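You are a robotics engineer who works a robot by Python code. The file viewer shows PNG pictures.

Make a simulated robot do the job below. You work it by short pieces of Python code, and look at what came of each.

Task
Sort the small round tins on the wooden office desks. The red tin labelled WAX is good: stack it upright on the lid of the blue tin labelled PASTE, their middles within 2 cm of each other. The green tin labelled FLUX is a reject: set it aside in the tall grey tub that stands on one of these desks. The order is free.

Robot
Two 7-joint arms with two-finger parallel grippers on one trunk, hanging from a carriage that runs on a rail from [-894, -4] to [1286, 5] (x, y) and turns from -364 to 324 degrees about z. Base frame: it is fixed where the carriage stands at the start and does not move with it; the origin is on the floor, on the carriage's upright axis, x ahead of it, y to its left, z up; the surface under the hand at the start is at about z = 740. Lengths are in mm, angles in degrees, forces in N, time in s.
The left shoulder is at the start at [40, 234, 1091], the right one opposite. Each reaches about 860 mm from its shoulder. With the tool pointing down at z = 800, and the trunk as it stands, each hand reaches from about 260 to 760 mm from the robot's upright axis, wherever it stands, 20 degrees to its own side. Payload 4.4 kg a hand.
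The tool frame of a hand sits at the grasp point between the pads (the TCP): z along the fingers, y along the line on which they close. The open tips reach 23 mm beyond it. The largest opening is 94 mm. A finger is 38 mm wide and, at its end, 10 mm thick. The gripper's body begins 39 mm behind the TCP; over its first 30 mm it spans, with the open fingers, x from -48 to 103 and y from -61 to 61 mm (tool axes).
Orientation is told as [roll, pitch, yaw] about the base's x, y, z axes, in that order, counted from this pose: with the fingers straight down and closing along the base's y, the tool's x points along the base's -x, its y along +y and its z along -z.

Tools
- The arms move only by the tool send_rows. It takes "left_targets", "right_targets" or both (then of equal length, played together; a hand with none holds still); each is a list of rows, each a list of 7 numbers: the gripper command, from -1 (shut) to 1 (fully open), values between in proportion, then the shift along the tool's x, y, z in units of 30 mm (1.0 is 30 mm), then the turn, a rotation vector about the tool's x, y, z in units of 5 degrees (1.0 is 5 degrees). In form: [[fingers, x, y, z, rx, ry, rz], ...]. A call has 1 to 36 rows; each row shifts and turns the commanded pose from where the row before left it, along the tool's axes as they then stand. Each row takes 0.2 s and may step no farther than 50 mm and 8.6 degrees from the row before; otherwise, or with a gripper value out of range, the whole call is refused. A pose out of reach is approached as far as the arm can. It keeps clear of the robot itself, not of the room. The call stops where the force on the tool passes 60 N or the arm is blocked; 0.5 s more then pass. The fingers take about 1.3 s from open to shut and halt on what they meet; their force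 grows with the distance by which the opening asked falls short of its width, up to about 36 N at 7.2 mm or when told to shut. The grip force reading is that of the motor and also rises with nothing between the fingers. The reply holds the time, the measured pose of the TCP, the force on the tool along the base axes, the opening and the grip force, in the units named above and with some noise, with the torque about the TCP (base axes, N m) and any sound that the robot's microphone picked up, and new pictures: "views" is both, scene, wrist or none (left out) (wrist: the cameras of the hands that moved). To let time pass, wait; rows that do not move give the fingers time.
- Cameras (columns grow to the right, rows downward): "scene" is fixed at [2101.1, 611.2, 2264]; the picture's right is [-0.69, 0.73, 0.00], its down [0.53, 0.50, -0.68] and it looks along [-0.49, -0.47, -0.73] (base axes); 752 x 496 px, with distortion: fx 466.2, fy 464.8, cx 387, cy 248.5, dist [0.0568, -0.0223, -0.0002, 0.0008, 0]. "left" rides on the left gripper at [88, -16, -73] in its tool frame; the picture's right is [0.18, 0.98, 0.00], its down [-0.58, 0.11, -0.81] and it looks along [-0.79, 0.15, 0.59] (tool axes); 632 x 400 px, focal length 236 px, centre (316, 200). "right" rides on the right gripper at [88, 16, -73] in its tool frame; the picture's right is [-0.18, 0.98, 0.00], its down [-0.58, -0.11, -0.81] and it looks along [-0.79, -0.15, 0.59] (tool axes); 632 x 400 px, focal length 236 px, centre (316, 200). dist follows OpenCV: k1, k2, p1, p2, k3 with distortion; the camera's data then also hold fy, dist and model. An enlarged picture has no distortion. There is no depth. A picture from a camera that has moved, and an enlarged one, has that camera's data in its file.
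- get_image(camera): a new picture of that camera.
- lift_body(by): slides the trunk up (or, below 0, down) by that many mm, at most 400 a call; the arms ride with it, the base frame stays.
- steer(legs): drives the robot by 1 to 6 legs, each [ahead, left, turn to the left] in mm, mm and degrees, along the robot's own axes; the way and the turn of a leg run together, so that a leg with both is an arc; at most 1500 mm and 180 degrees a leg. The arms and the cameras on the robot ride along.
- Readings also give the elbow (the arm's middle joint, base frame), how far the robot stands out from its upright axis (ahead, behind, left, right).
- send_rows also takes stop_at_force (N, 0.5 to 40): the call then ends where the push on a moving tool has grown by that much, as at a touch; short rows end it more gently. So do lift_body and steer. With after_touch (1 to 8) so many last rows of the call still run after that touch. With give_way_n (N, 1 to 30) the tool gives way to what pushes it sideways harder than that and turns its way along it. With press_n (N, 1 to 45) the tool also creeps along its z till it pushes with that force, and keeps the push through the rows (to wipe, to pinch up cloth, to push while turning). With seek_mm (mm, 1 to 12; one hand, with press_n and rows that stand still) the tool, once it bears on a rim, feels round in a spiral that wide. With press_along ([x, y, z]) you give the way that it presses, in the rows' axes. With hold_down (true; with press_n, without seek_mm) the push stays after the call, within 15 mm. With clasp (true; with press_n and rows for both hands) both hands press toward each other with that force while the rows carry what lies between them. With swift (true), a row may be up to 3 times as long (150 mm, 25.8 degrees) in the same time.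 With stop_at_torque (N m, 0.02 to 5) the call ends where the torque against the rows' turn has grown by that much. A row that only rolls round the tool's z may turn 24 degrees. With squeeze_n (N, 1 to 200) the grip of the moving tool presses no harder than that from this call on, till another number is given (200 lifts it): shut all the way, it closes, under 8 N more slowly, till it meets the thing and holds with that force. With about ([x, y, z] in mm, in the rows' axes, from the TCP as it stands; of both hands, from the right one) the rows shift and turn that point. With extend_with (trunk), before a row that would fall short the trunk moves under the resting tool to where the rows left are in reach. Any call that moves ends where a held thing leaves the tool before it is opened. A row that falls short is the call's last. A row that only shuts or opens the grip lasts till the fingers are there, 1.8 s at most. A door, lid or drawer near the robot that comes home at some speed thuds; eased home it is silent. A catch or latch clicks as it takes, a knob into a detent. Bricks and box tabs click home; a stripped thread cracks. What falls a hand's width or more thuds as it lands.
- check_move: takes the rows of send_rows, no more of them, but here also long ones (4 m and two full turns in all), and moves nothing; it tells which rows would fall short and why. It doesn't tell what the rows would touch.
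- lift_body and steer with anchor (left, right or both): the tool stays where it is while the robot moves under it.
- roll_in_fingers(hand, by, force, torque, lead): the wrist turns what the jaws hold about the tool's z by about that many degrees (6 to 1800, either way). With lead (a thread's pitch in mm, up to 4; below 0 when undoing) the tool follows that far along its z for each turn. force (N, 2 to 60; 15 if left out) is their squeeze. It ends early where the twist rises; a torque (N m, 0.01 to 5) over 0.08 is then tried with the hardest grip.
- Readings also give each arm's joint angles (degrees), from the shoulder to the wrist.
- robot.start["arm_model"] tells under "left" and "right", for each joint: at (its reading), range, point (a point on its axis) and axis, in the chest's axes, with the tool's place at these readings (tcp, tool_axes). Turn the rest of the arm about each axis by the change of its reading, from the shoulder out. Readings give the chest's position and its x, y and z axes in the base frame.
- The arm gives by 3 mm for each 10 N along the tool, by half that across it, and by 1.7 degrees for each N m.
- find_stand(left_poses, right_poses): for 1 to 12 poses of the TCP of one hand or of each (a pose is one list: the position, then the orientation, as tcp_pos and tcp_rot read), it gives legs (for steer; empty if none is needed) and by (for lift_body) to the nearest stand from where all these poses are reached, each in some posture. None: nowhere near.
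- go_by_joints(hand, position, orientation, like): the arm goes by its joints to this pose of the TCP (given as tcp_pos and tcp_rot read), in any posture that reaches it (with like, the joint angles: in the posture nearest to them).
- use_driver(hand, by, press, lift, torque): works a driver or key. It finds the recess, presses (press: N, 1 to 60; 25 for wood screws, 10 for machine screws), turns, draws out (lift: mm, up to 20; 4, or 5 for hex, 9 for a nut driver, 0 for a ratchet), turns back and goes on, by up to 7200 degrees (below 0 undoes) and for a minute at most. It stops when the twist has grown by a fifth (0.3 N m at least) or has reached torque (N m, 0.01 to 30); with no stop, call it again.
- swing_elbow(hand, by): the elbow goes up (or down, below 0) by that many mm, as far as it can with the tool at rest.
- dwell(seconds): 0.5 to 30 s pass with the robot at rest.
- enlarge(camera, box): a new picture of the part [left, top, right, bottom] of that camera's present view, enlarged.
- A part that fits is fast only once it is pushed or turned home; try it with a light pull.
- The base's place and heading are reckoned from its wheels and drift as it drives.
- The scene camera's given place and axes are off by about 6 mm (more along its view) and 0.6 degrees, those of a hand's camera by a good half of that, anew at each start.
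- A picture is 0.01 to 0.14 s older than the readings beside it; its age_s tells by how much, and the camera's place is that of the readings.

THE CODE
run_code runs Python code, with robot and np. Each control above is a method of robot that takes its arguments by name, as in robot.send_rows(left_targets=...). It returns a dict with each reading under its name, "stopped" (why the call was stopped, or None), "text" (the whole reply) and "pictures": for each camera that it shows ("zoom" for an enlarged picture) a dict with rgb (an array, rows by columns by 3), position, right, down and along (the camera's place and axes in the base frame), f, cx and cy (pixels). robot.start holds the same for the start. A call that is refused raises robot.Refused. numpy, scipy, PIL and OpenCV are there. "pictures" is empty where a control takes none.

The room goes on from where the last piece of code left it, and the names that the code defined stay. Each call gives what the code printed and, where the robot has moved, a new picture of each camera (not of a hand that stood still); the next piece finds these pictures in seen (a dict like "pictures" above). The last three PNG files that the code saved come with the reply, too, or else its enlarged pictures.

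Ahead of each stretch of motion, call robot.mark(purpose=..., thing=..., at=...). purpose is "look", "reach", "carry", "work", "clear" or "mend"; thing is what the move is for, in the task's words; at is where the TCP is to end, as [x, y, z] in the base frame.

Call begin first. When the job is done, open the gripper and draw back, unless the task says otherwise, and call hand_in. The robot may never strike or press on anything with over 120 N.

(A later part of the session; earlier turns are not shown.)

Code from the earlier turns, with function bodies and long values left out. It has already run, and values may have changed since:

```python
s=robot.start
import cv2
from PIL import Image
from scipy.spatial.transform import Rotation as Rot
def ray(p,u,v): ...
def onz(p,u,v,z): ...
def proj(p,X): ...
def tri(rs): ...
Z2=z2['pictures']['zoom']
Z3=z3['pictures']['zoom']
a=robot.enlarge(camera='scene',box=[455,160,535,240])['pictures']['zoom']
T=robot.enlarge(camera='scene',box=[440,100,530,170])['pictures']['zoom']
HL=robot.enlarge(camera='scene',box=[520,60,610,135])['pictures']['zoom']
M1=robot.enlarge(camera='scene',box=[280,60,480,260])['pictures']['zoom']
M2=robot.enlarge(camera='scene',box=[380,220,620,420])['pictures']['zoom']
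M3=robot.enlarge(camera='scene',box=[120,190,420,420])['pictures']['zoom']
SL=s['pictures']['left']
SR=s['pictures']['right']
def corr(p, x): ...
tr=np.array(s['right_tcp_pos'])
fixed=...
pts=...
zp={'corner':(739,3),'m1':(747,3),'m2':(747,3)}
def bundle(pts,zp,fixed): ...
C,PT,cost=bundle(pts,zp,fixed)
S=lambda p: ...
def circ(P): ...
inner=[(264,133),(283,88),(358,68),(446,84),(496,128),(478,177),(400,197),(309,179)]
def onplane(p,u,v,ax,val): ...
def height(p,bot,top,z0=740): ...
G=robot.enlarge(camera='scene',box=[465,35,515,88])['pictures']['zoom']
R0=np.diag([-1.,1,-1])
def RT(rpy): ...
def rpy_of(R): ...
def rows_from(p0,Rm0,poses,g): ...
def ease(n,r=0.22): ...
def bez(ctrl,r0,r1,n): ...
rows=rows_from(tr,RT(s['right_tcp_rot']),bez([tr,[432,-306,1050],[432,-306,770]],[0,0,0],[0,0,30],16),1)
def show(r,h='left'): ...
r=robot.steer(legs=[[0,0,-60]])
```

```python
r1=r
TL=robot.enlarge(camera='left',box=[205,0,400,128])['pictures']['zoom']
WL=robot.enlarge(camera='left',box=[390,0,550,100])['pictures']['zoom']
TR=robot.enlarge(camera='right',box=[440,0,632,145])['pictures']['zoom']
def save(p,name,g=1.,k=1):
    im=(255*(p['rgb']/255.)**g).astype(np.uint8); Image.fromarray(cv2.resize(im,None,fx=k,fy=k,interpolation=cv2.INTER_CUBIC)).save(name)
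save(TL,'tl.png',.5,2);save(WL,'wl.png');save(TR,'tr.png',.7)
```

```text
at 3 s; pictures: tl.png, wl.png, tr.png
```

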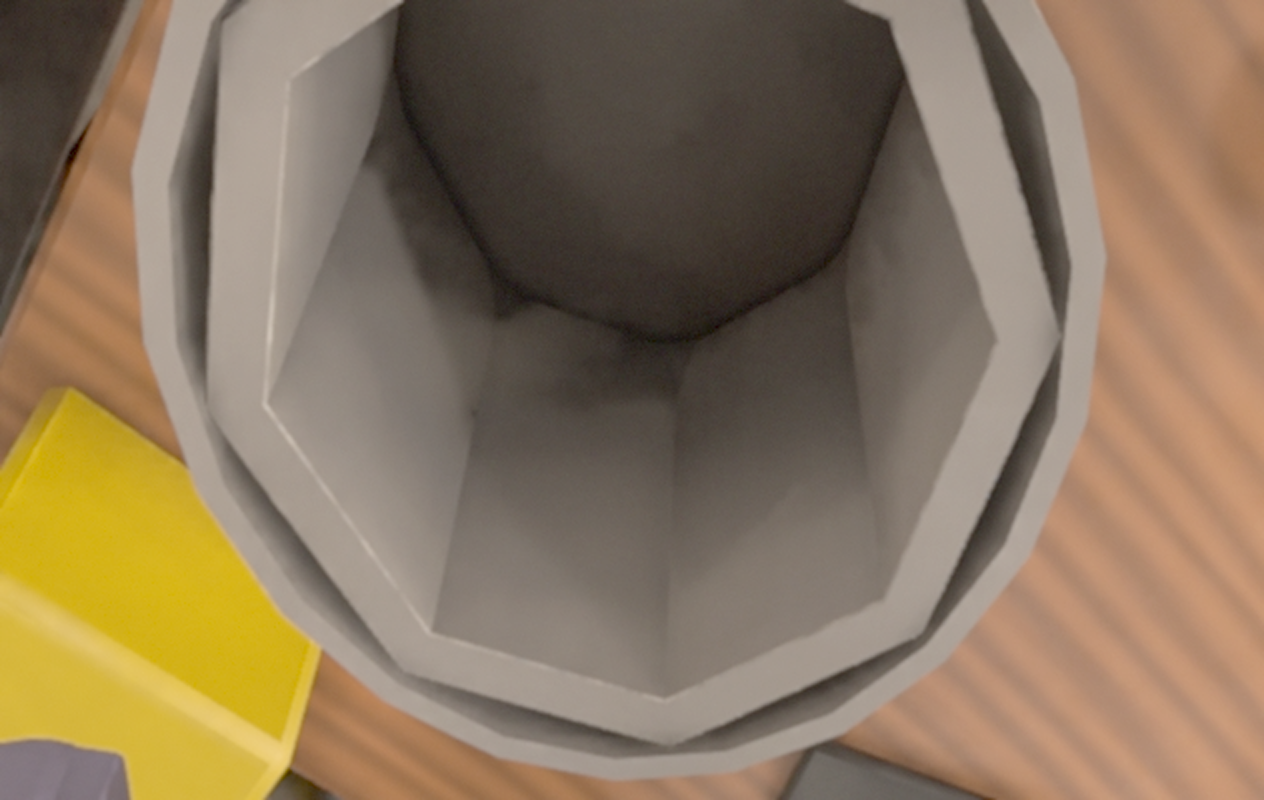

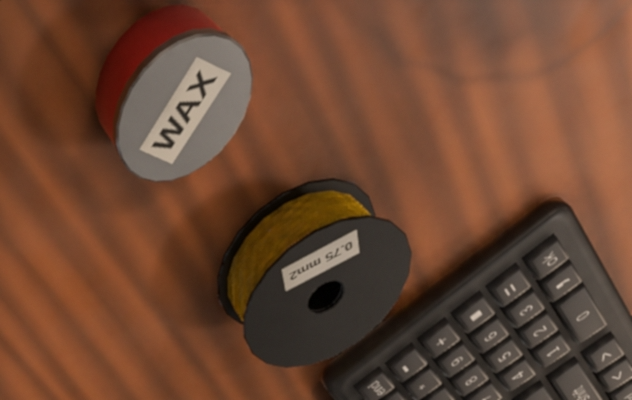

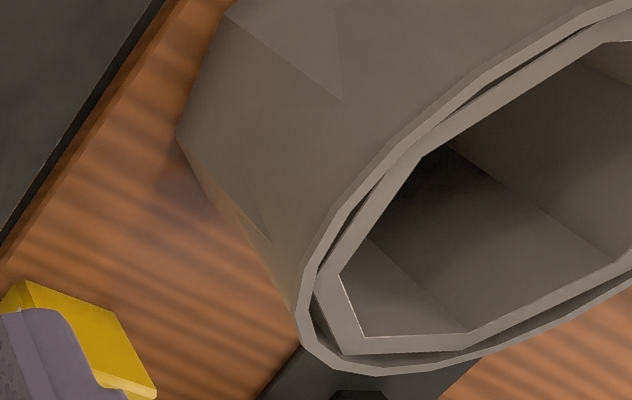

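```python
L=lambda p:corr(p,C['l']);RR=lambda p:corr(p,C['r'])
tl_in=np.array([(291,79),(267,404),(432,632),(666,698),(885,600),(997,340),(890,20)])/2
tr_in=[(423,157),(339,273),(364,338),(467,333),(603,42)]
ang=lambda X:round(np.degrees(np.arctan2(X[1]+460,X[0]-220)))
obs={}
for k,P,f,qs in (('s',T,S,inner),('l',TL,L,tl_in),('r',TR,RR,tr_in)):
    for q in qs:
        X=onz(f(P),*q,957);print(k,X,ang(X)); obs.setdefault('t%d'%(round(ang(X)/45)%8),[]).append((k,P,tuple(q)))
pts2={k:list(v) for k,v in pts.items()};pts2.update(obs)
pts2['wax'].append(('l',WL,(185.5,110.5)));pts2['spool'].append(('l',WL,(325,297)));pts2['slabel'].append(('l',WL,(321,261)));pts2['ok'].append(('l',WL,(550,258)))
C,PT,cost=bundle(pts2,zp,fixed);np.set_printoptions(precision=2);print(C,cost);np.set_printoptions(precision=1)
for n in PT: print(n,PT[n])
print(circ([PT['t%d'%i] for i in range(8)]))
fl=np.array([(400,90),(500,285),(682,345),(843,255)])/2
for z in (745,755,765,775): print(z,[onz(L(TL),*q,z)[:2] for q in fl])
```

```text
s [ 280.1 -519.6  957. ] -45
s [ 221.9 -545.4  957. ] -89
s [ 161.9 -521.3  957. ] -133
s [ 135.8 -461.4  957. ] -179
s [ 160.4 -401.5  957. ] 136
s [ 222.5 -375.1  957. ] 88
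s [ 281.2 -400.9  957. ] 44
s [ 306.4 -461.   957. ] -1
l [ 143.9 -461.9  957. ] -179
l [ 169.3 -522.8  957. ] -129
l [ 230.2 -547.7  957. ] -83
l [ 290.9 -522.3  957. ] -41
l [ 316.9 -462.   957. ] -1
l [ 291.  -400.8  957. ] 40
l [ 230.1 -376.   957. ] 83
r [ 150.9 -460.9  957. ] -179
r [ 175.2 -521.3  957. ] -126
r [ 237.6 -548.   957. ] -79
r [ 297.9 -522.6  957. ] -39
r [ 174.9 -399.9  957. ] 127
{'s': array([-0.11,  0.09,  0.05,  4.67,  1.62, -3.9 ]), 'r': array([-0.08,  0.3 , -0.21,  3.54, -1.66, -3.11]), 'l': array([ 0.03, -0.11,  0.09, -0.32, -3.2 , -3.  ])} 14.119174197822675
paste [628.7 -49.6 789.4]
wax [ 431.  -306.1  789.6]
spool [ 577.1 -298.3  790.4]
slabel [ 553.8 -292.1  791.7]
m1 [1219.9 -108.   745.8]
m2 [1167.2    5.8  747.4]
corner [1496.4   62.7  737.1]
wheel [531.2 -96.1 773.6]
ok [ 676.6 -203.6  760.7]
end [ 682.7 -298.5  766.7]
t7 [ 286.2 -518.2  962.4]
t6 [ 227.3 -543.5  962.1]
t5 [ 167.4 -518.6  962.1]
t4 [ 142.4 -458.9  962.6]
t3 [ 166.2 -399.1  962.2]
t2 [ 227.  -374.5  961.4]
t1 [ 286.7 -398.8  962.2]
t0 [ 312.  -458.7  962.3]
(array([ 226.9, -458.6]), np.float64(84.59977082125123), np.float64(0.3688824384385932))
745 [array([ 170.6, -516.5]), array([ 226.3, -542.4]), array([ 287.4, -515.9]), array([ 311.6, -457.4])]
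755 [array([ 170.1, -513.2]), array([ 224.9, -538.8]), array([ 284.9, -512.7]), array([ 308.7, -455.2])]
765 [array([ 169.6, -510. ]), array([ 223.4, -535.1]), array([ 282.4, -509.4]), array([ 305.8, -453. ])]
775 [array([ 169.1, -506.8]), array([ 222. , -531.4]), array([ 279.9, -506.2]), array([ 302.9, -450.8])]
at 3 s; pictures: none, as the robot has not moved
```

```python
def cur(r): return np.array(r['left_tcp_pos']),np.array(r['left_tcp_rot'])
def chk(rows):
    A=np.array(rows);print('max step',np.linalg.norm(A[:,1:4],axis=1).max()*30,np.linalg.norm(A[:,4:],axis=1).max()*5)
    t=robot.check_move(left_targets=rows)['text'];print(t);return t.startswith('every row')
p,o=cur(r1)
rows=rows_from(p,RT(o),bez([p,[431,-306,1130],[431,-306,850]],o,[0,0,85],22),1)
if chk(rows):
    robot.mark(purpose='reach',thing='red tin labelled WAX',at=[431,-306,772])
    r=robot.send_rows(left_targets=rows);show(r)
```

```text
max step 27.03850934171578 7.829986243315513
every row is in reach
stopped None
  t 7.6
  left_tcp_pos [431.0, -306.8, 851.5]
  left_tcp_rot [0.2, 0.0, 85.0]
  left_ft_force [0.2, 0.0, -0.8]
  left_grip_width 94.1
  left_gripper_force 0.1
  left_joint angles [99.2, 45.8, -115.3, 111.5, -90.6, 70.2, 29.3]
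  left_elbow [575.9, -34.1, 1124.8]
  right_tcp_pos [-201.7, -521.2, 1251.6]
  robot x, y, heading [-1.2, 1.6, -60.1]
  chest position [-1.1, 0.1, 1090.8]
at 8 s; pictures: scene, left
```

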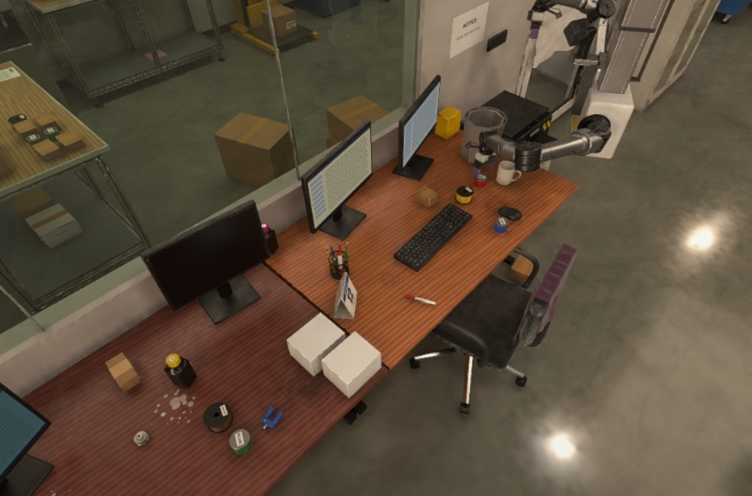

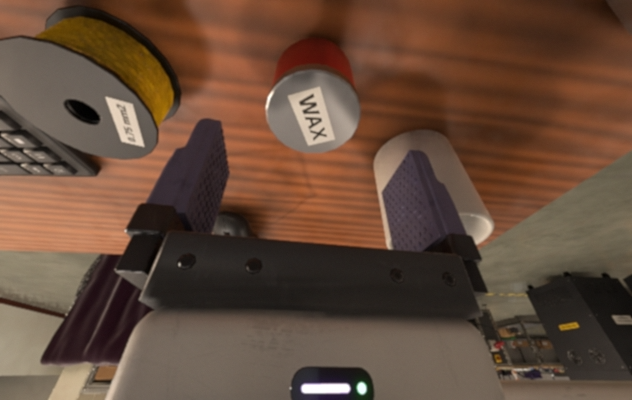

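```python
r2=r;W2f=seen['left']
W2=robot.enlarge(camera='left',box=[213,28,413,160])['pictures']['zoom']
save(W2,'w2.png',.8,2)
print(onz(L(W2f),311.5,114,789),onz(L(W2f),81.5,112,790))
```

```text
[ 434.2 -309.   789. ] [ 577.7 -297.7  790. ]
at 8 s; pictures: w2.png
```

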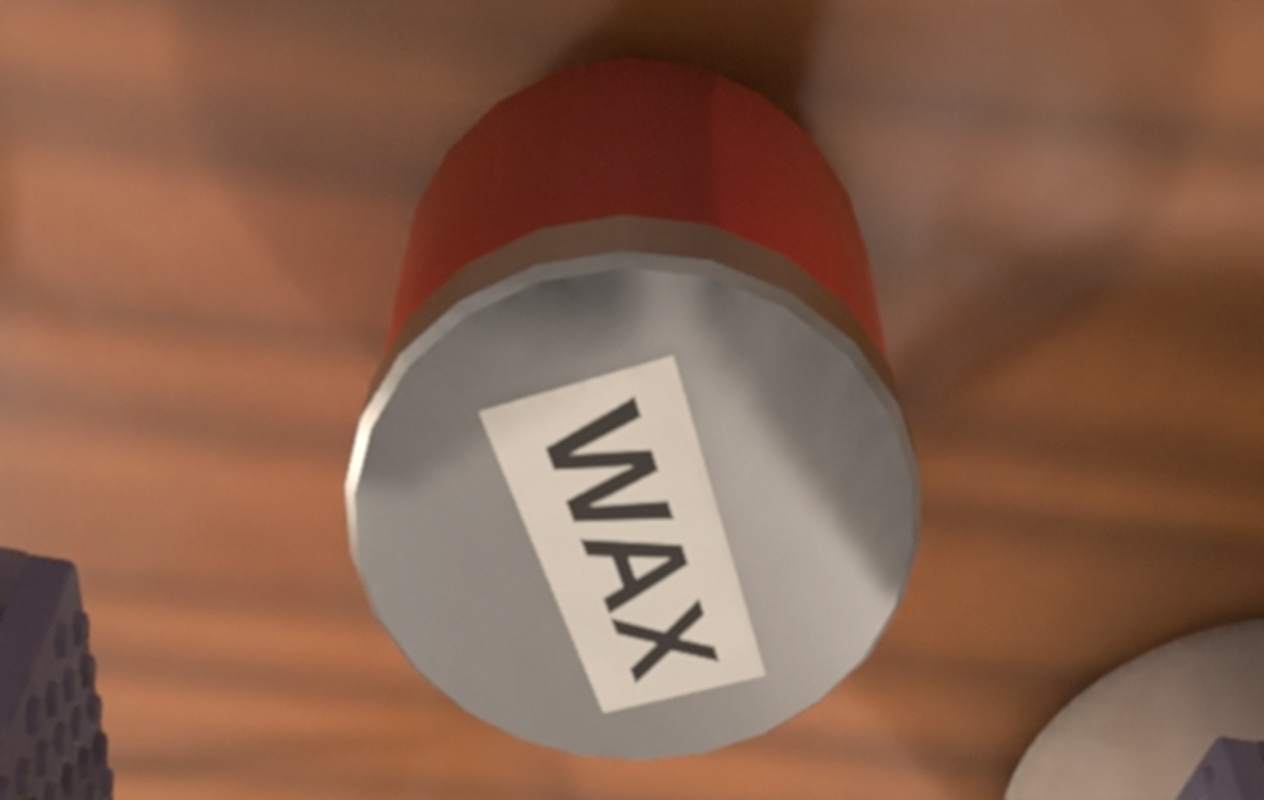

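```python
lid=np.array([(347,490),(392,358),(470,287),(625,252),(780,287),(880,378),(919,490),(868,657),(750,738),(630,758),(480,719),(375,612)])/2
base=np.array([(415,208),(445,148),(490,100),(555,70),(630,58),(705,68),(770,100),(825,148),(853,200)])/2
for z in (784,787,790): print(z,circ([onz(L(W2),*q,z) for q in lid]))
for z in (736,740,744): print(z,circ([onz(L(W2),*q,z) for q in base]))
lab=np.array([(479,411),(674,355),(766,674),(604,713)])/2
labW=[(140,150),(172,164),(231,73),(196,57)]
for q in lab: print(onz(L(W2),*q,789))
for q in labW: print(onz(L(WL),*q,789))
```

```text
784 (array([ 432.6, -302.8]), np.float64(31.544172748715322), np.float64(0.23263351362676188))
787 (array([ 432.8, -304.9]), np.float64(30.859351157985753), np.float64(0.2275830577429742))
790 (array([ 432.9, -306.9]), np.float64(30.174529567261423), np.float64(0.22253260185919269))
736 (array([ 432.5, -302.4]), np.float64(30.911224304299054), np.float64(0.19381544569182715))
740 (array([ 432.6, -304.5]), np.float64(30.247129645730823), np.float64(0.18965152772577384))
744 (array([ 432.8, -306.5]), np.float64(29.58303498716552), np.float64(0.18548760975971146))
[ 449.3 -319.9  789. ]
[ 430.8 -327.3  789. ]
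[ 416.  -290.4  789. ]
[ 434.4 -282.9  789. ]
[ 430.3 -329.   789. ]
[ 448.5 -321.6  789. ]
[ 433.4 -284.3  789. ]
[ 414.6 -292.1  789. ]
at 8 s; pictures: none, as the robot has not moved
```

```python
p,o=np.array([431,-306,850.]),np.array([0,0,85.])
rows=rows_from(p,RT(o),bez([p,[432.5,-305.5,771]],o,o,5),[1,1,1,.9,.7])+[[-1,0,0,0,0,0,0]]
robot.mark(purpose='reach',thing='red tin labelled WAX',at=[432.5,-305.5,771])
r=robot.send_rows(left_targets=rows);show(r)
```

```text
stopped None
  t 10.5
  left_tcp_pos [430.7, -305.0, 771.3]
  left_tcp_rot [0.2, -0.1, 84.9]
  left_ft_force [0.6, -0.3, -0.1]
  left_grip_width 0.0
  left_gripper_force 17.5
  left_joint angles [90.4, 43.5, -117.3, 106.7, -97.7, 64.2, 29.7]
  left_elbow [575.4, -49.4, 1081.0]
  right_tcp_pos [-201.8, -521.2, 1251.6]
  robot x, y, heading [-1.2, 1.6, -60.1]
  chest position [-1.1, 0.1, 1090.8]
at 11 s; pictures: scene, left
```

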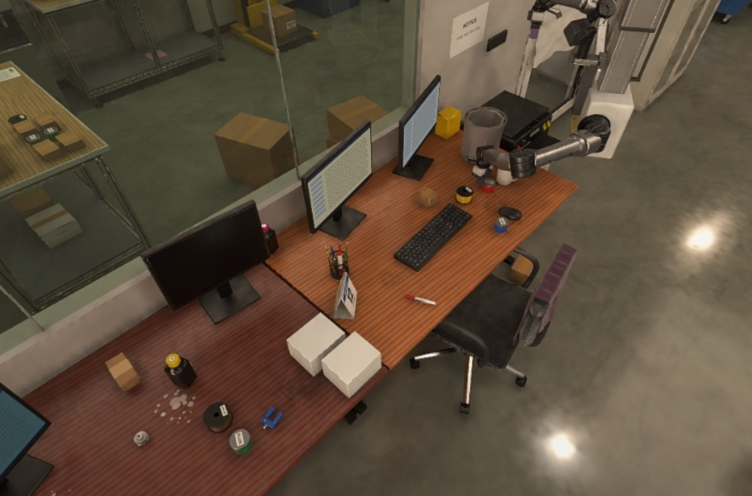

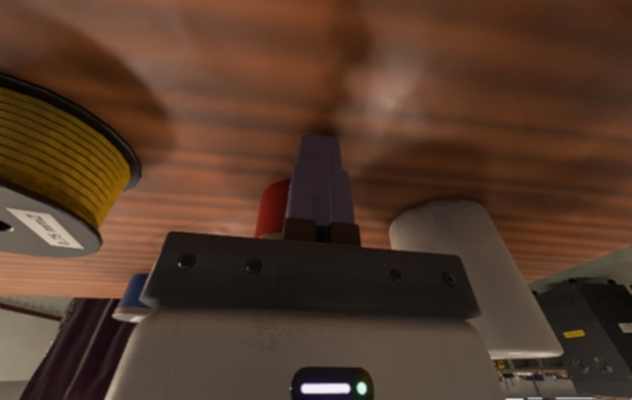

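```python
r3=r;print(r['text'])
A3=robot.enlarge(camera='scene',box=[452,145,532,240])['pictures']['zoom']
A4=robot.enlarge(camera='scene',box=[465,158,515,198])['pictures']['zoom']
W3=robot.enlarge(camera='left',box=[220,120,420,255])['pictures']['zoom']
```

```text
t: 10.5
left_tcp_pos: [430.7, -305.0, 771.3]
left_tcp_rot: [0.2, -0.1, 84.9]
left_ft_force: [0.6, -0.3, -0.1]
left_ft_torque: [-0.02, 0.03, 0.01]
left_grip_width: 0.0
left_gripper_force: 17.5
left_joint angles: [90.4, 43.5, -117.3, 106.7, -97.7, 64.2, 29.7]
left_elbow: [575.4, -49.4, 1081.0]
right_tcp_pos: [-201.8, -521.2, 1251.6]
right_tcp_rot: [0.0, 0.0, -60.0]
right_ft_force: [-0.2, 0.4, -0.4]
right_ft_torque: [-0.03, -0.02, -0.02]
right_grip_width: 93.9
right_gripper_force: 0.0
right_joint angles: [5.0, 126.7, 18.9, 102.0, 131.9, -102.1, 21.3]
right_elbow: [-434.9, -305.4, 1323.0]
left joints allow a turn about the tool's z of: [200.0, -140.0]
trunk travel left (down, up): [-228.0, 542.0]
robot x, y, heading: [-1.2, 1.6, -60.1]
stands out: [591.0, 94.0, 552.0, 610.0]
chest position: [-1.1, 0.1, 1090.8]
chest axes: [[0.5005, -0.8657, 0.0], [0.8657, 0.5005, 0.0], [0.0, 0.0, 1.0]]
at 11 s; pictures: 037_zoom.png, 038_zoom.png, 039_zoom.png
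```

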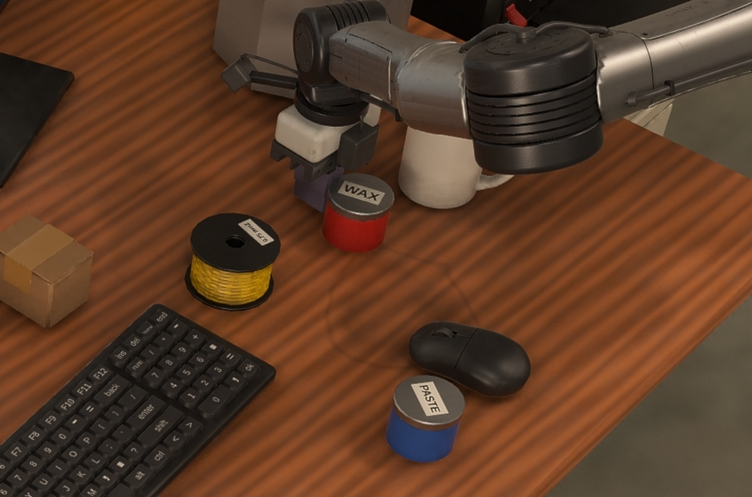

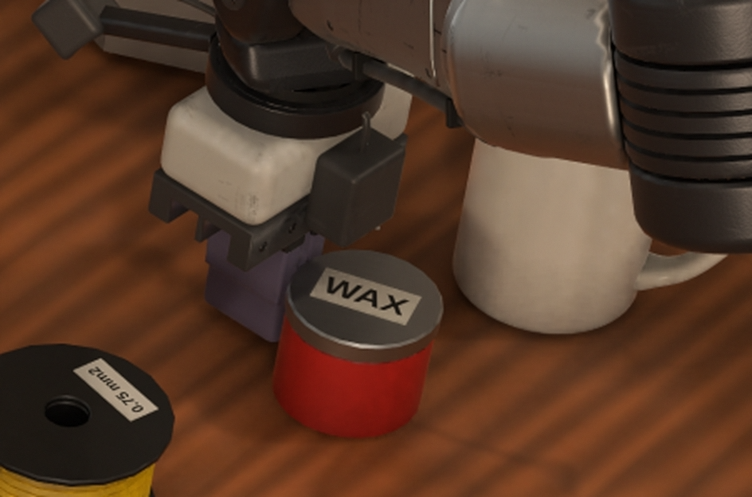

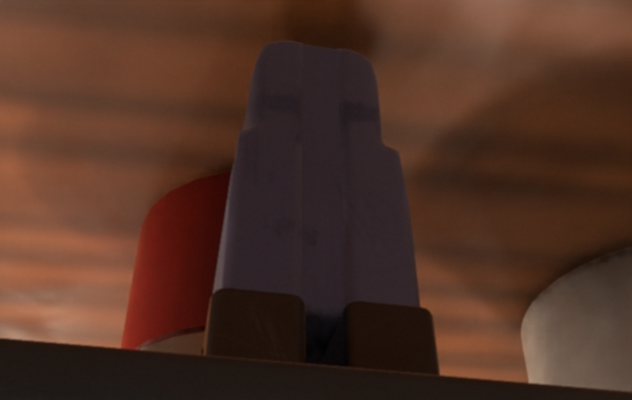

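```python
old=onz(S(a),291,104.5,789);new=onz(S(A4),365,295,789);print(old,new,new-old)
print('spool',onz(S(a),190.5,194,790),onz(S(A4),66,411,790),'mug',onz(S(a),431,155,740),onz(S(A4),545,335,740))
print('label yaw',onz(S(a),317,108,789)-onz(S(a),265,100,789),onz(S(A4),413,310,789)-onz(S(A4),318,280,789))
print([onz(L(W3),*q,742) for q in[(143,225),(160,198),(195,179),(228,172)]])
WX=np.array([432.5,-306,789])+new-old;print(WX, RT(r['left_tcp_rot']).T@(WX-r['left_tcp_pos']))
```

```text
[ 430.4 -306.9  789. ] [ 436.  -255.4  789. ] [ 5.6 51.5  0. ]
spool [ 576.4 -298.5  790. ] [ 576.2 -298.9  790. ] mug [ 350.1 -215.6  740. ] [ 351.4 -215.8  740. ]
label yaw [-20.4  36.6   0. ] [-10.5  38.5   0. ]
[array([ 467.8, -263.5,  742. ]), array([ 463.1, -274.2,  742. ]), array([ 455. , -281.5,  742. ]), array([ 447.8, -284.5,  742. ])]
[ 438.1 -254.5  789. ] [-51.   -2.8 -17.6]
at 11 s; pictures: none, as the robot has not moved
```

```python
mug=circ([onz(L(W2f),*q,741) for q in[(374,162),(382,147),(395,137),(425,129),(445,137)]]+[onz(S(A4),*q,741)+[2,1,0] for q in[(454,265),(480,311),(545,335),(600,324),(630,298)]])
print('mug',mug,np.linalg.norm(mug[0]-WX[:2])-mug[1])
p,o=cur(r3)
tgt=np.array([437.5,-254.5,772])
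rows=[[.8,0,0,0,0,0,0]]+rows_from(p,RT(o),bez([p,tgt],o,[0,0,85],4),.8)
if np.linalg.norm(mug[0]-WX[:2])-mug[1]>70 and chk(rows):
    robot.mark(purpose='mend',thing='red tin labelled WAX',at=list(map(float,tgt)))
    r=robot.send_rows(left_targets=rows);show(r)
    A5=robot.enlarge(camera='scene',box=[465,158,515,198])['pictures']['zoom']
```

```text
mug (array([ 325.3, -235.3]), np.float64(35.87188528279652), np.float64(0.6908008427367469)) 78.5898535931635
max step 14.829796374267211 0.07126674391884827
every row is in reach
stopped None
  t 13.4
  left_tcp_pos [439.0, -256.1, 772.0]
  left_tcp_rot [-0.2, 0.3, 84.9]
  left_ft_force [0.3, 0.3, -0.5]
  left_grip_width 84.7
  left_gripper_force 0.0
  left_joint angles [91.9, 50.4, -120.3, 115.1, -102.4, 63.4, 32.2]
  left_elbow [589.6, -6.8, 1084.9]
  right_tcp_pos [-201.8, -521.1, 1251.5]
  robot x, y, heading [-1.2, 1.6, -60.1]
  chest position [0.3, -0.2, 1091.7]
at 13 s; pictures: scene, left, 042_zoom.png
```

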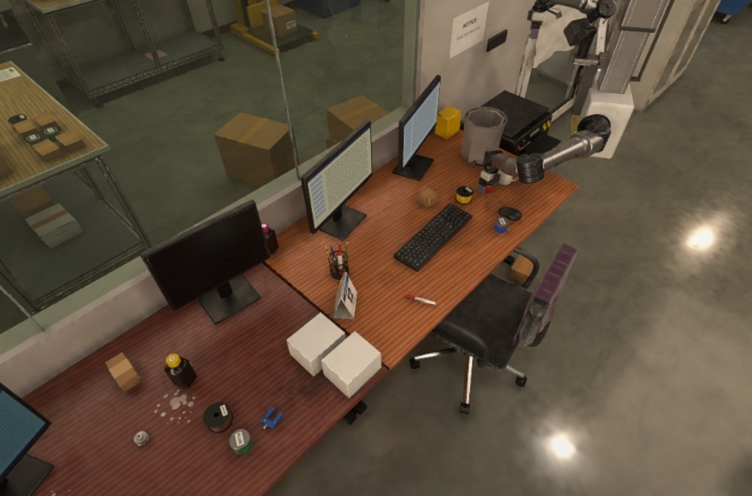

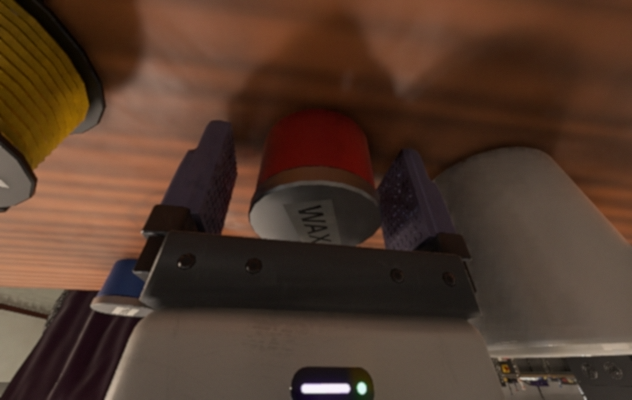

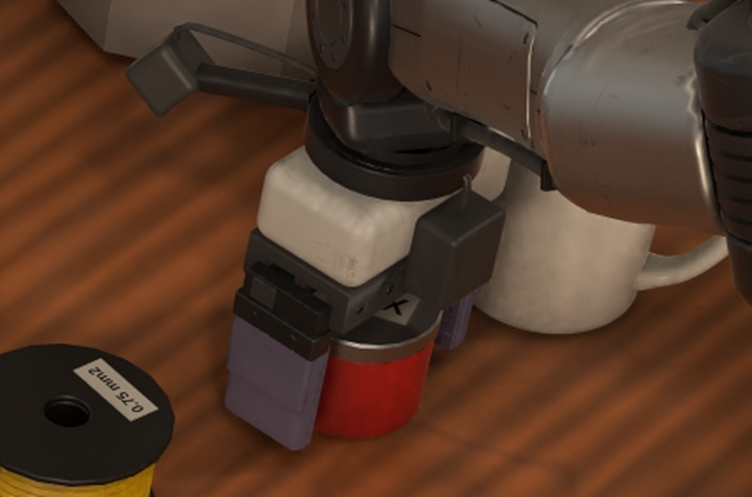

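```python
r4=r;W4=seen['left']
cc=circ([onz(L(W4),*q,788) for q in[(249,213),(262,195),(285,184),(317,181),(350,188),(372,203),(381,219),(362,241),(258,233)]])
print(cc, RT(r['left_tcp_rot']).T@(np.r_[cc[0],788]-r['left_tcp_pos']))
if np.linalg.norm(cc[0]-r['left_tcp_pos'][:2])<5:
    robot.mark(purpose='mend',thing='red tin labelled WAX',at=list(map(float,tgt)))
    r=robot.send_rows(left_targets=[[-1,0,0,0,0,0,0]],squeeze_n=18);show(r)
```

```text
(array([ 439.3, -255.9]), np.float64(29.257675632311624), np.float64(0.48238942227466297)) [ -0.1  -0.3 -16. ]
stopped None
  t 15.0
  left_tcp_pos [438.8, -256.2, 771.8]
  left_tcp_rot [-0.1, 0.2, 84.9]
  left_ft_force [0.3, 0.2, -0.2]
  left_grip_width 61.5
  left_gripper_force 17.1
  left_joint angles [91.8, 50.4, -120.2, 115.0, -102.2, 63.5, 32.1]
  left_elbow [589.6, -6.8, 1084.9]
  right_tcp_pos [-201.7, -521.2, 1251.6]
  robot x, y, heading [-1.2, 1.6, -60.1]
  chest position [0.3, -0.3, 1091.7]
at 15 s; pictures: scene, left
```

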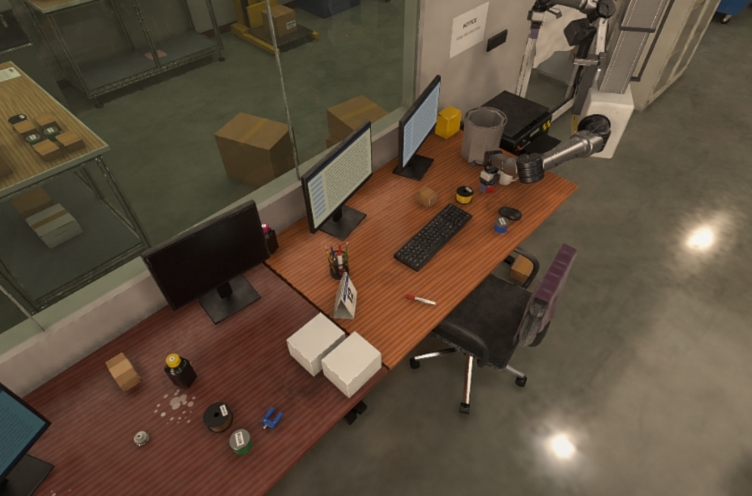

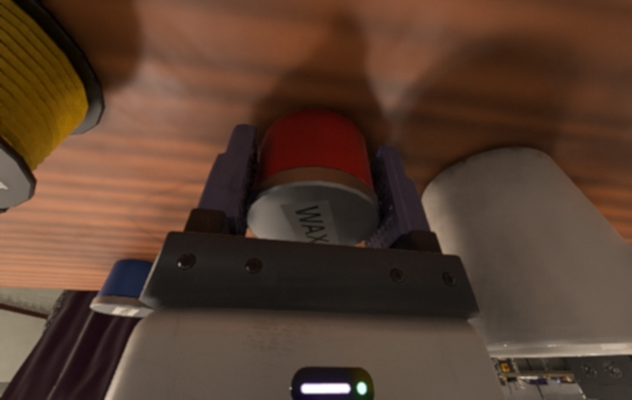

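```python
r5=r;W5=seen['left']
p,o=cur(r5)
rows=rows_from(p,RT(o),bez([p,p+[0,0,130],[600,-80,915],[630,-49,845]],o,[0,0,115],13),-1)
if chk(rows):
    robot.mark(purpose='carry',thing='red tin labelled WAX',at=[630,-49,818])
    r=robot.send_rows(left_targets=rows);show(r)
    A6=robot.enlarge(camera='scene',box=[472,192,532,240])['pictures']['zoom']
    W6=robot.enlarge(camera='left',box=[180,40,450,250])['pictures']['zoom']
    save(A6,'a6.png');save(W6,'w6.png',.7,2)
```

```text
max step 32.01711824076796 2.736782771014023
every row is in reach
stopped None
  t 18.0
  left_tcp_pos [628.3, -48.5, 844.4]
  left_tcp_rot [-0.3, -0.4, 115.3]
  left_ft_force [-0.4, 0.6, -2.3]
  left_grip_width 61.5
  left_gripper_force 17.7
  left_joint angles [102.0, 92.9, -116.0, 114.4, -96.6, 77.9, 17.5]
  left_elbow [554.8, 260.5, 1078.5]
  right_tcp_pos [-201.9, -521.1, 1251.6]
  robot x, y, heading [-1.2, 1.6, -60.1]
  chest position [0.2, -0.3, 1091.9]
at 18 s; pictures: scene, left, a6.png, w6.png
```

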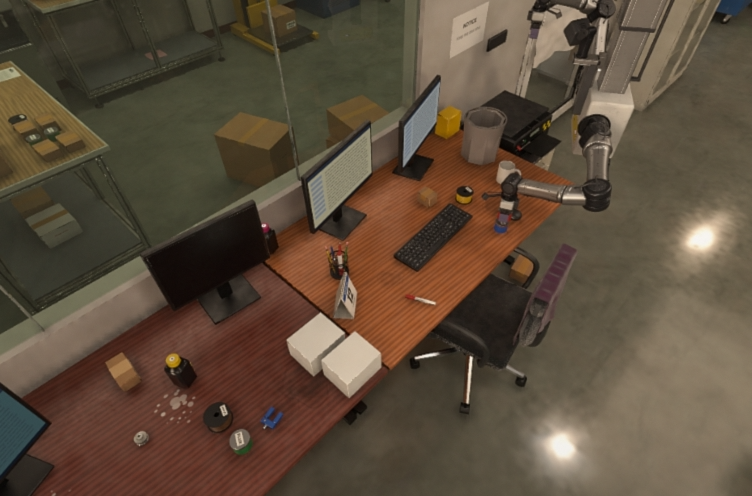

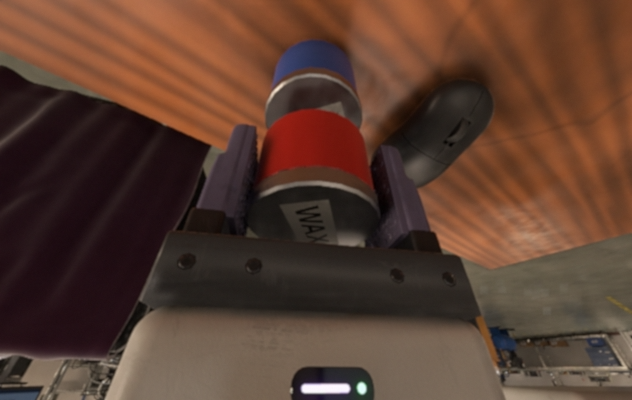

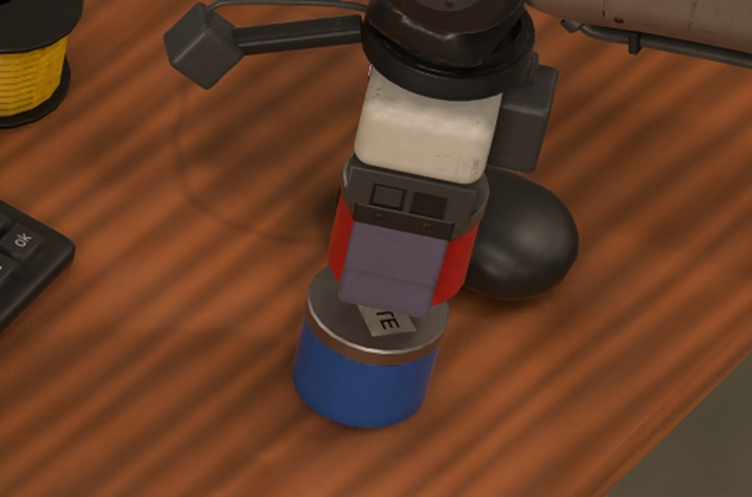

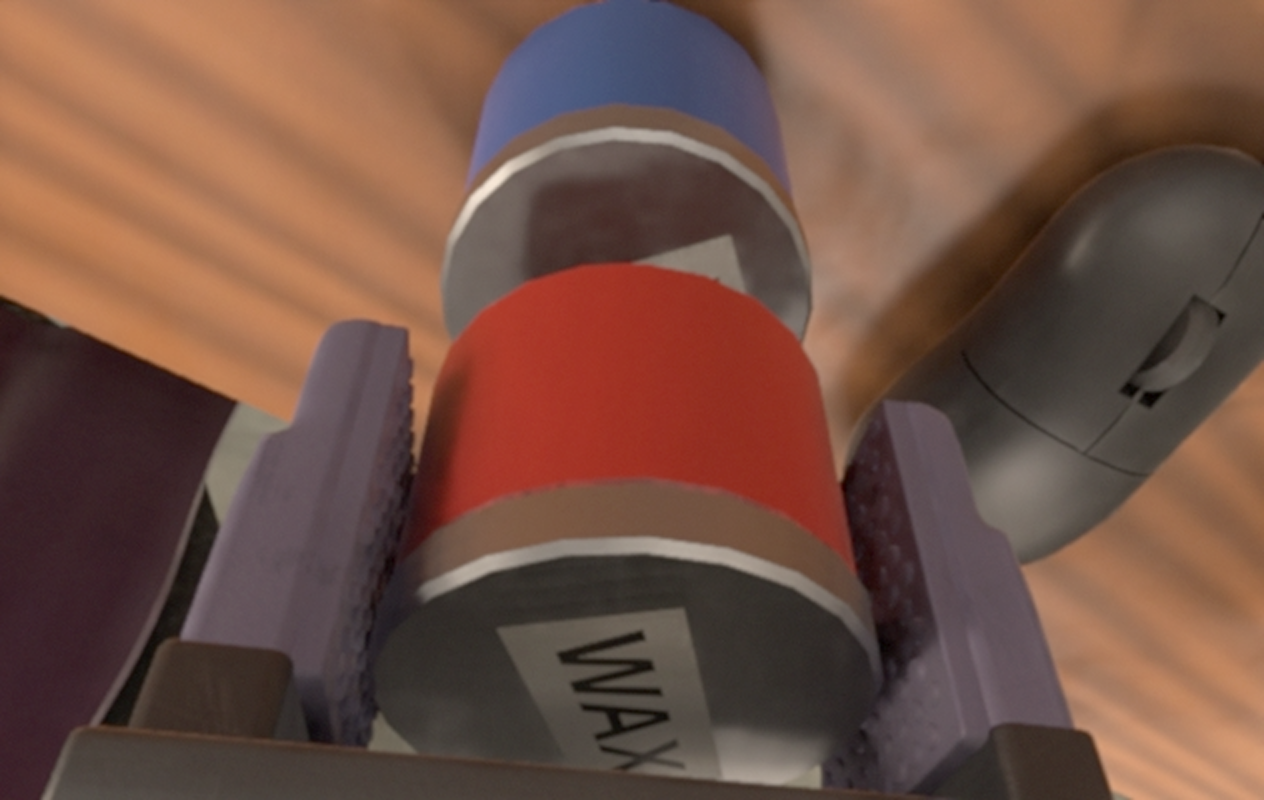

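```python
r6=r;p,o=cur(r6)
pl=np.array([(449,335),(441,290),(446,245),(470,197),(510,161),(560,138),(615,127),(670,131),(725,151),(770,183),(800,228),(813,290),(805,335)])/2
wl=np.array([(373,680),(386,635),(420,588),(485,556),(560,540),(640,536),(720,546),(795,571),(850,610),(880,670),(865,725)])/2
cp=circ([onz(L(W6),*q,787) for q in pl]);cw=circ([onz(L(W6),*q,p[2]+15.2) for q in wl]);print(cp,cw)
dxy=cp[0]-cw[0];print(dxy)
if np.linalg.norm(dxy)<8:
    q=np.r_[p[:2]+dxy,0]
    poses=[(np.r_[p[:2]+dxy*k,z],RT([0,0,115])) for k,z in((.6,834),(1,826),(1,821),(1,819),(1,817.5),(1,816),(1,814.5),(1,813))]
    robot.mark(purpose='carry',thing='red tin labelled WAX',at=[float(q[0]),float(q[1]),818])
    r=robot.send_rows(left_targets=rows_from(p,RT(o),poses,-1),stop_at_force=3);show(r)
```

```text
(array([630.5, -47.7]), np.float64(30.59621306673765), np.float64(0.11900525084500088)) (array([628.5, -46.5]), np.float64(30.06262180780029), np.float64(0.29063208587684225))
[ 2.  -1.2]
stopped stopped in row 7 (left hand): the force on the tool changed by as much as was asked; the commanded pose now lies on the row's line, as far along as the tool got
  t 20.2
  left_tcp_pos [631.2, -49.1, 820.1]
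  left_tcp_rot [0.0, 0.3, 114.8]
  left_ft_force [-0.9, -0.1, -0.2]
  left_grip_width 61.5
  left_gripper_force 17.3
  left_joint angles [99.2, 91.8, -117.6, 112.8, -97.7, 73.0, 16.9]
  left_elbow [556.6, 254.9, 1078.5]
  right_tcp_pos [-201.8, -521.2, 1251.5]
  robot x, y, heading [-1.2, 1.6, -60.1]
  chest position [0.3, -0.3, 1091.9]
at 20 s; pictures: scene, left
```

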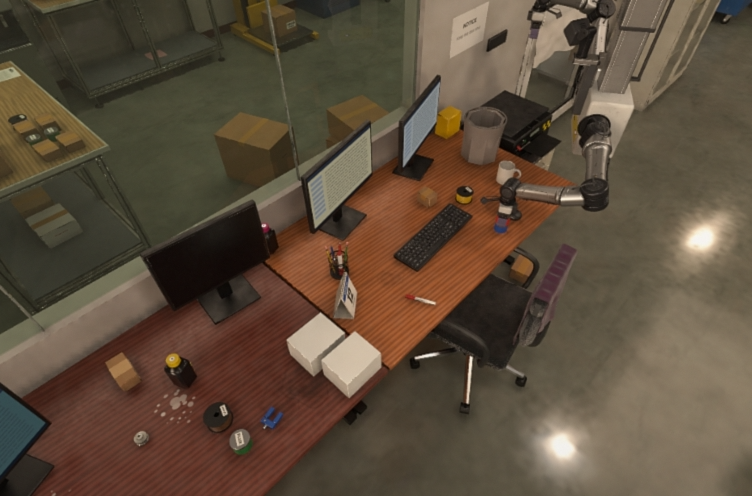

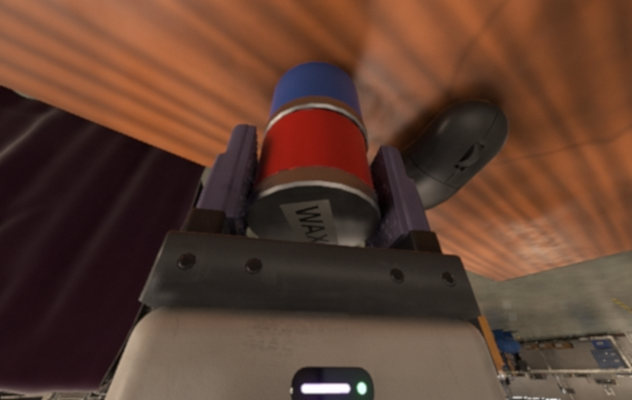

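```python
r7=r
import itertools
def boxv(x,y,z): return np.array(list(itertools.product(x,y,z)),float)
E=[(i,j) for i in range(8) for j in range(i+1,8) if bin(i^j).count('1')==1]
cr,cd,ca=np.array([.18,.98,0]),np.array([-.58,.11,-.81]),np.array([-.79,.15,.59])
CA=np.array([cr,cd,ca]);cam0=np.array([88,-16,-73.])
def model(w=61.5):
    h=w/2;M={}
    M['cam']=cam0+boxv((-13,13),(-13,13),(-30,-2))@CA
    s0,s1=np.array([34,-6,-101.]),np.array([97,-18,-82.]);u=(s1-s0)/np.linalg.norm(s1-s0);v=np.cross(u,cr)
    M['stalk']=s0+boxv((0,np.linalg.norm(s1-s0)),(-6,6),(-5,5))@np.array([u,cr,v])
    M['box']=boxv((-52,-28),(-17,17),(-88,-45))
    M['body']=boxv((-30,30),(-48,48),(-92,-55))
    M['rail']=boxv((-31,31),(-53,53),(-57,-39))
    for sg in(1,-1):
        M['f%d'%sg]=boxv((-19,19),(sg*h,sg*(h+10)),(0,23));M['g%d'%sg]=boxv((-20,20),(sg*h,sg*(h+14)),(-52,0))
    return M
def draw(P,rr,w,name,k=2):
    im=cv2.resize((255*(P['rgb']/255.)**.65).astype(np.uint8),None,fx=k,fy=k,interpolation=cv2.INTER_CUBIC)
    p,o=cur(rr);R=RT(o)
    for n,V in model(w).items():
        uv=(proj(S(P),p+V@R.T)*k).astype(int)
        for i,j in E: cv2.line(im,tuple(map(int,uv[i])),tuple(map(int,uv[j])),(0,255,0),1)
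    t=np.linspace(0,6.29,40)
    for z in(-93,-105):
        cv2.polylines(im,[(proj(S(P),p+np.c_[38*np.cos(t),38*np.sin(t),0*t+z]@R.T)*k).astype(np.int32)],True,(255,255,0),1)
    Image.fromarray(im).save(name)
draw(A6,r6,61.5,'o6.png');draw(A5,r4,84.7,'o5.png');draw(HL,s,94,'o0.png')
```

```text
at 20 s; pictures: o6.png, o5.png, o0.png
```

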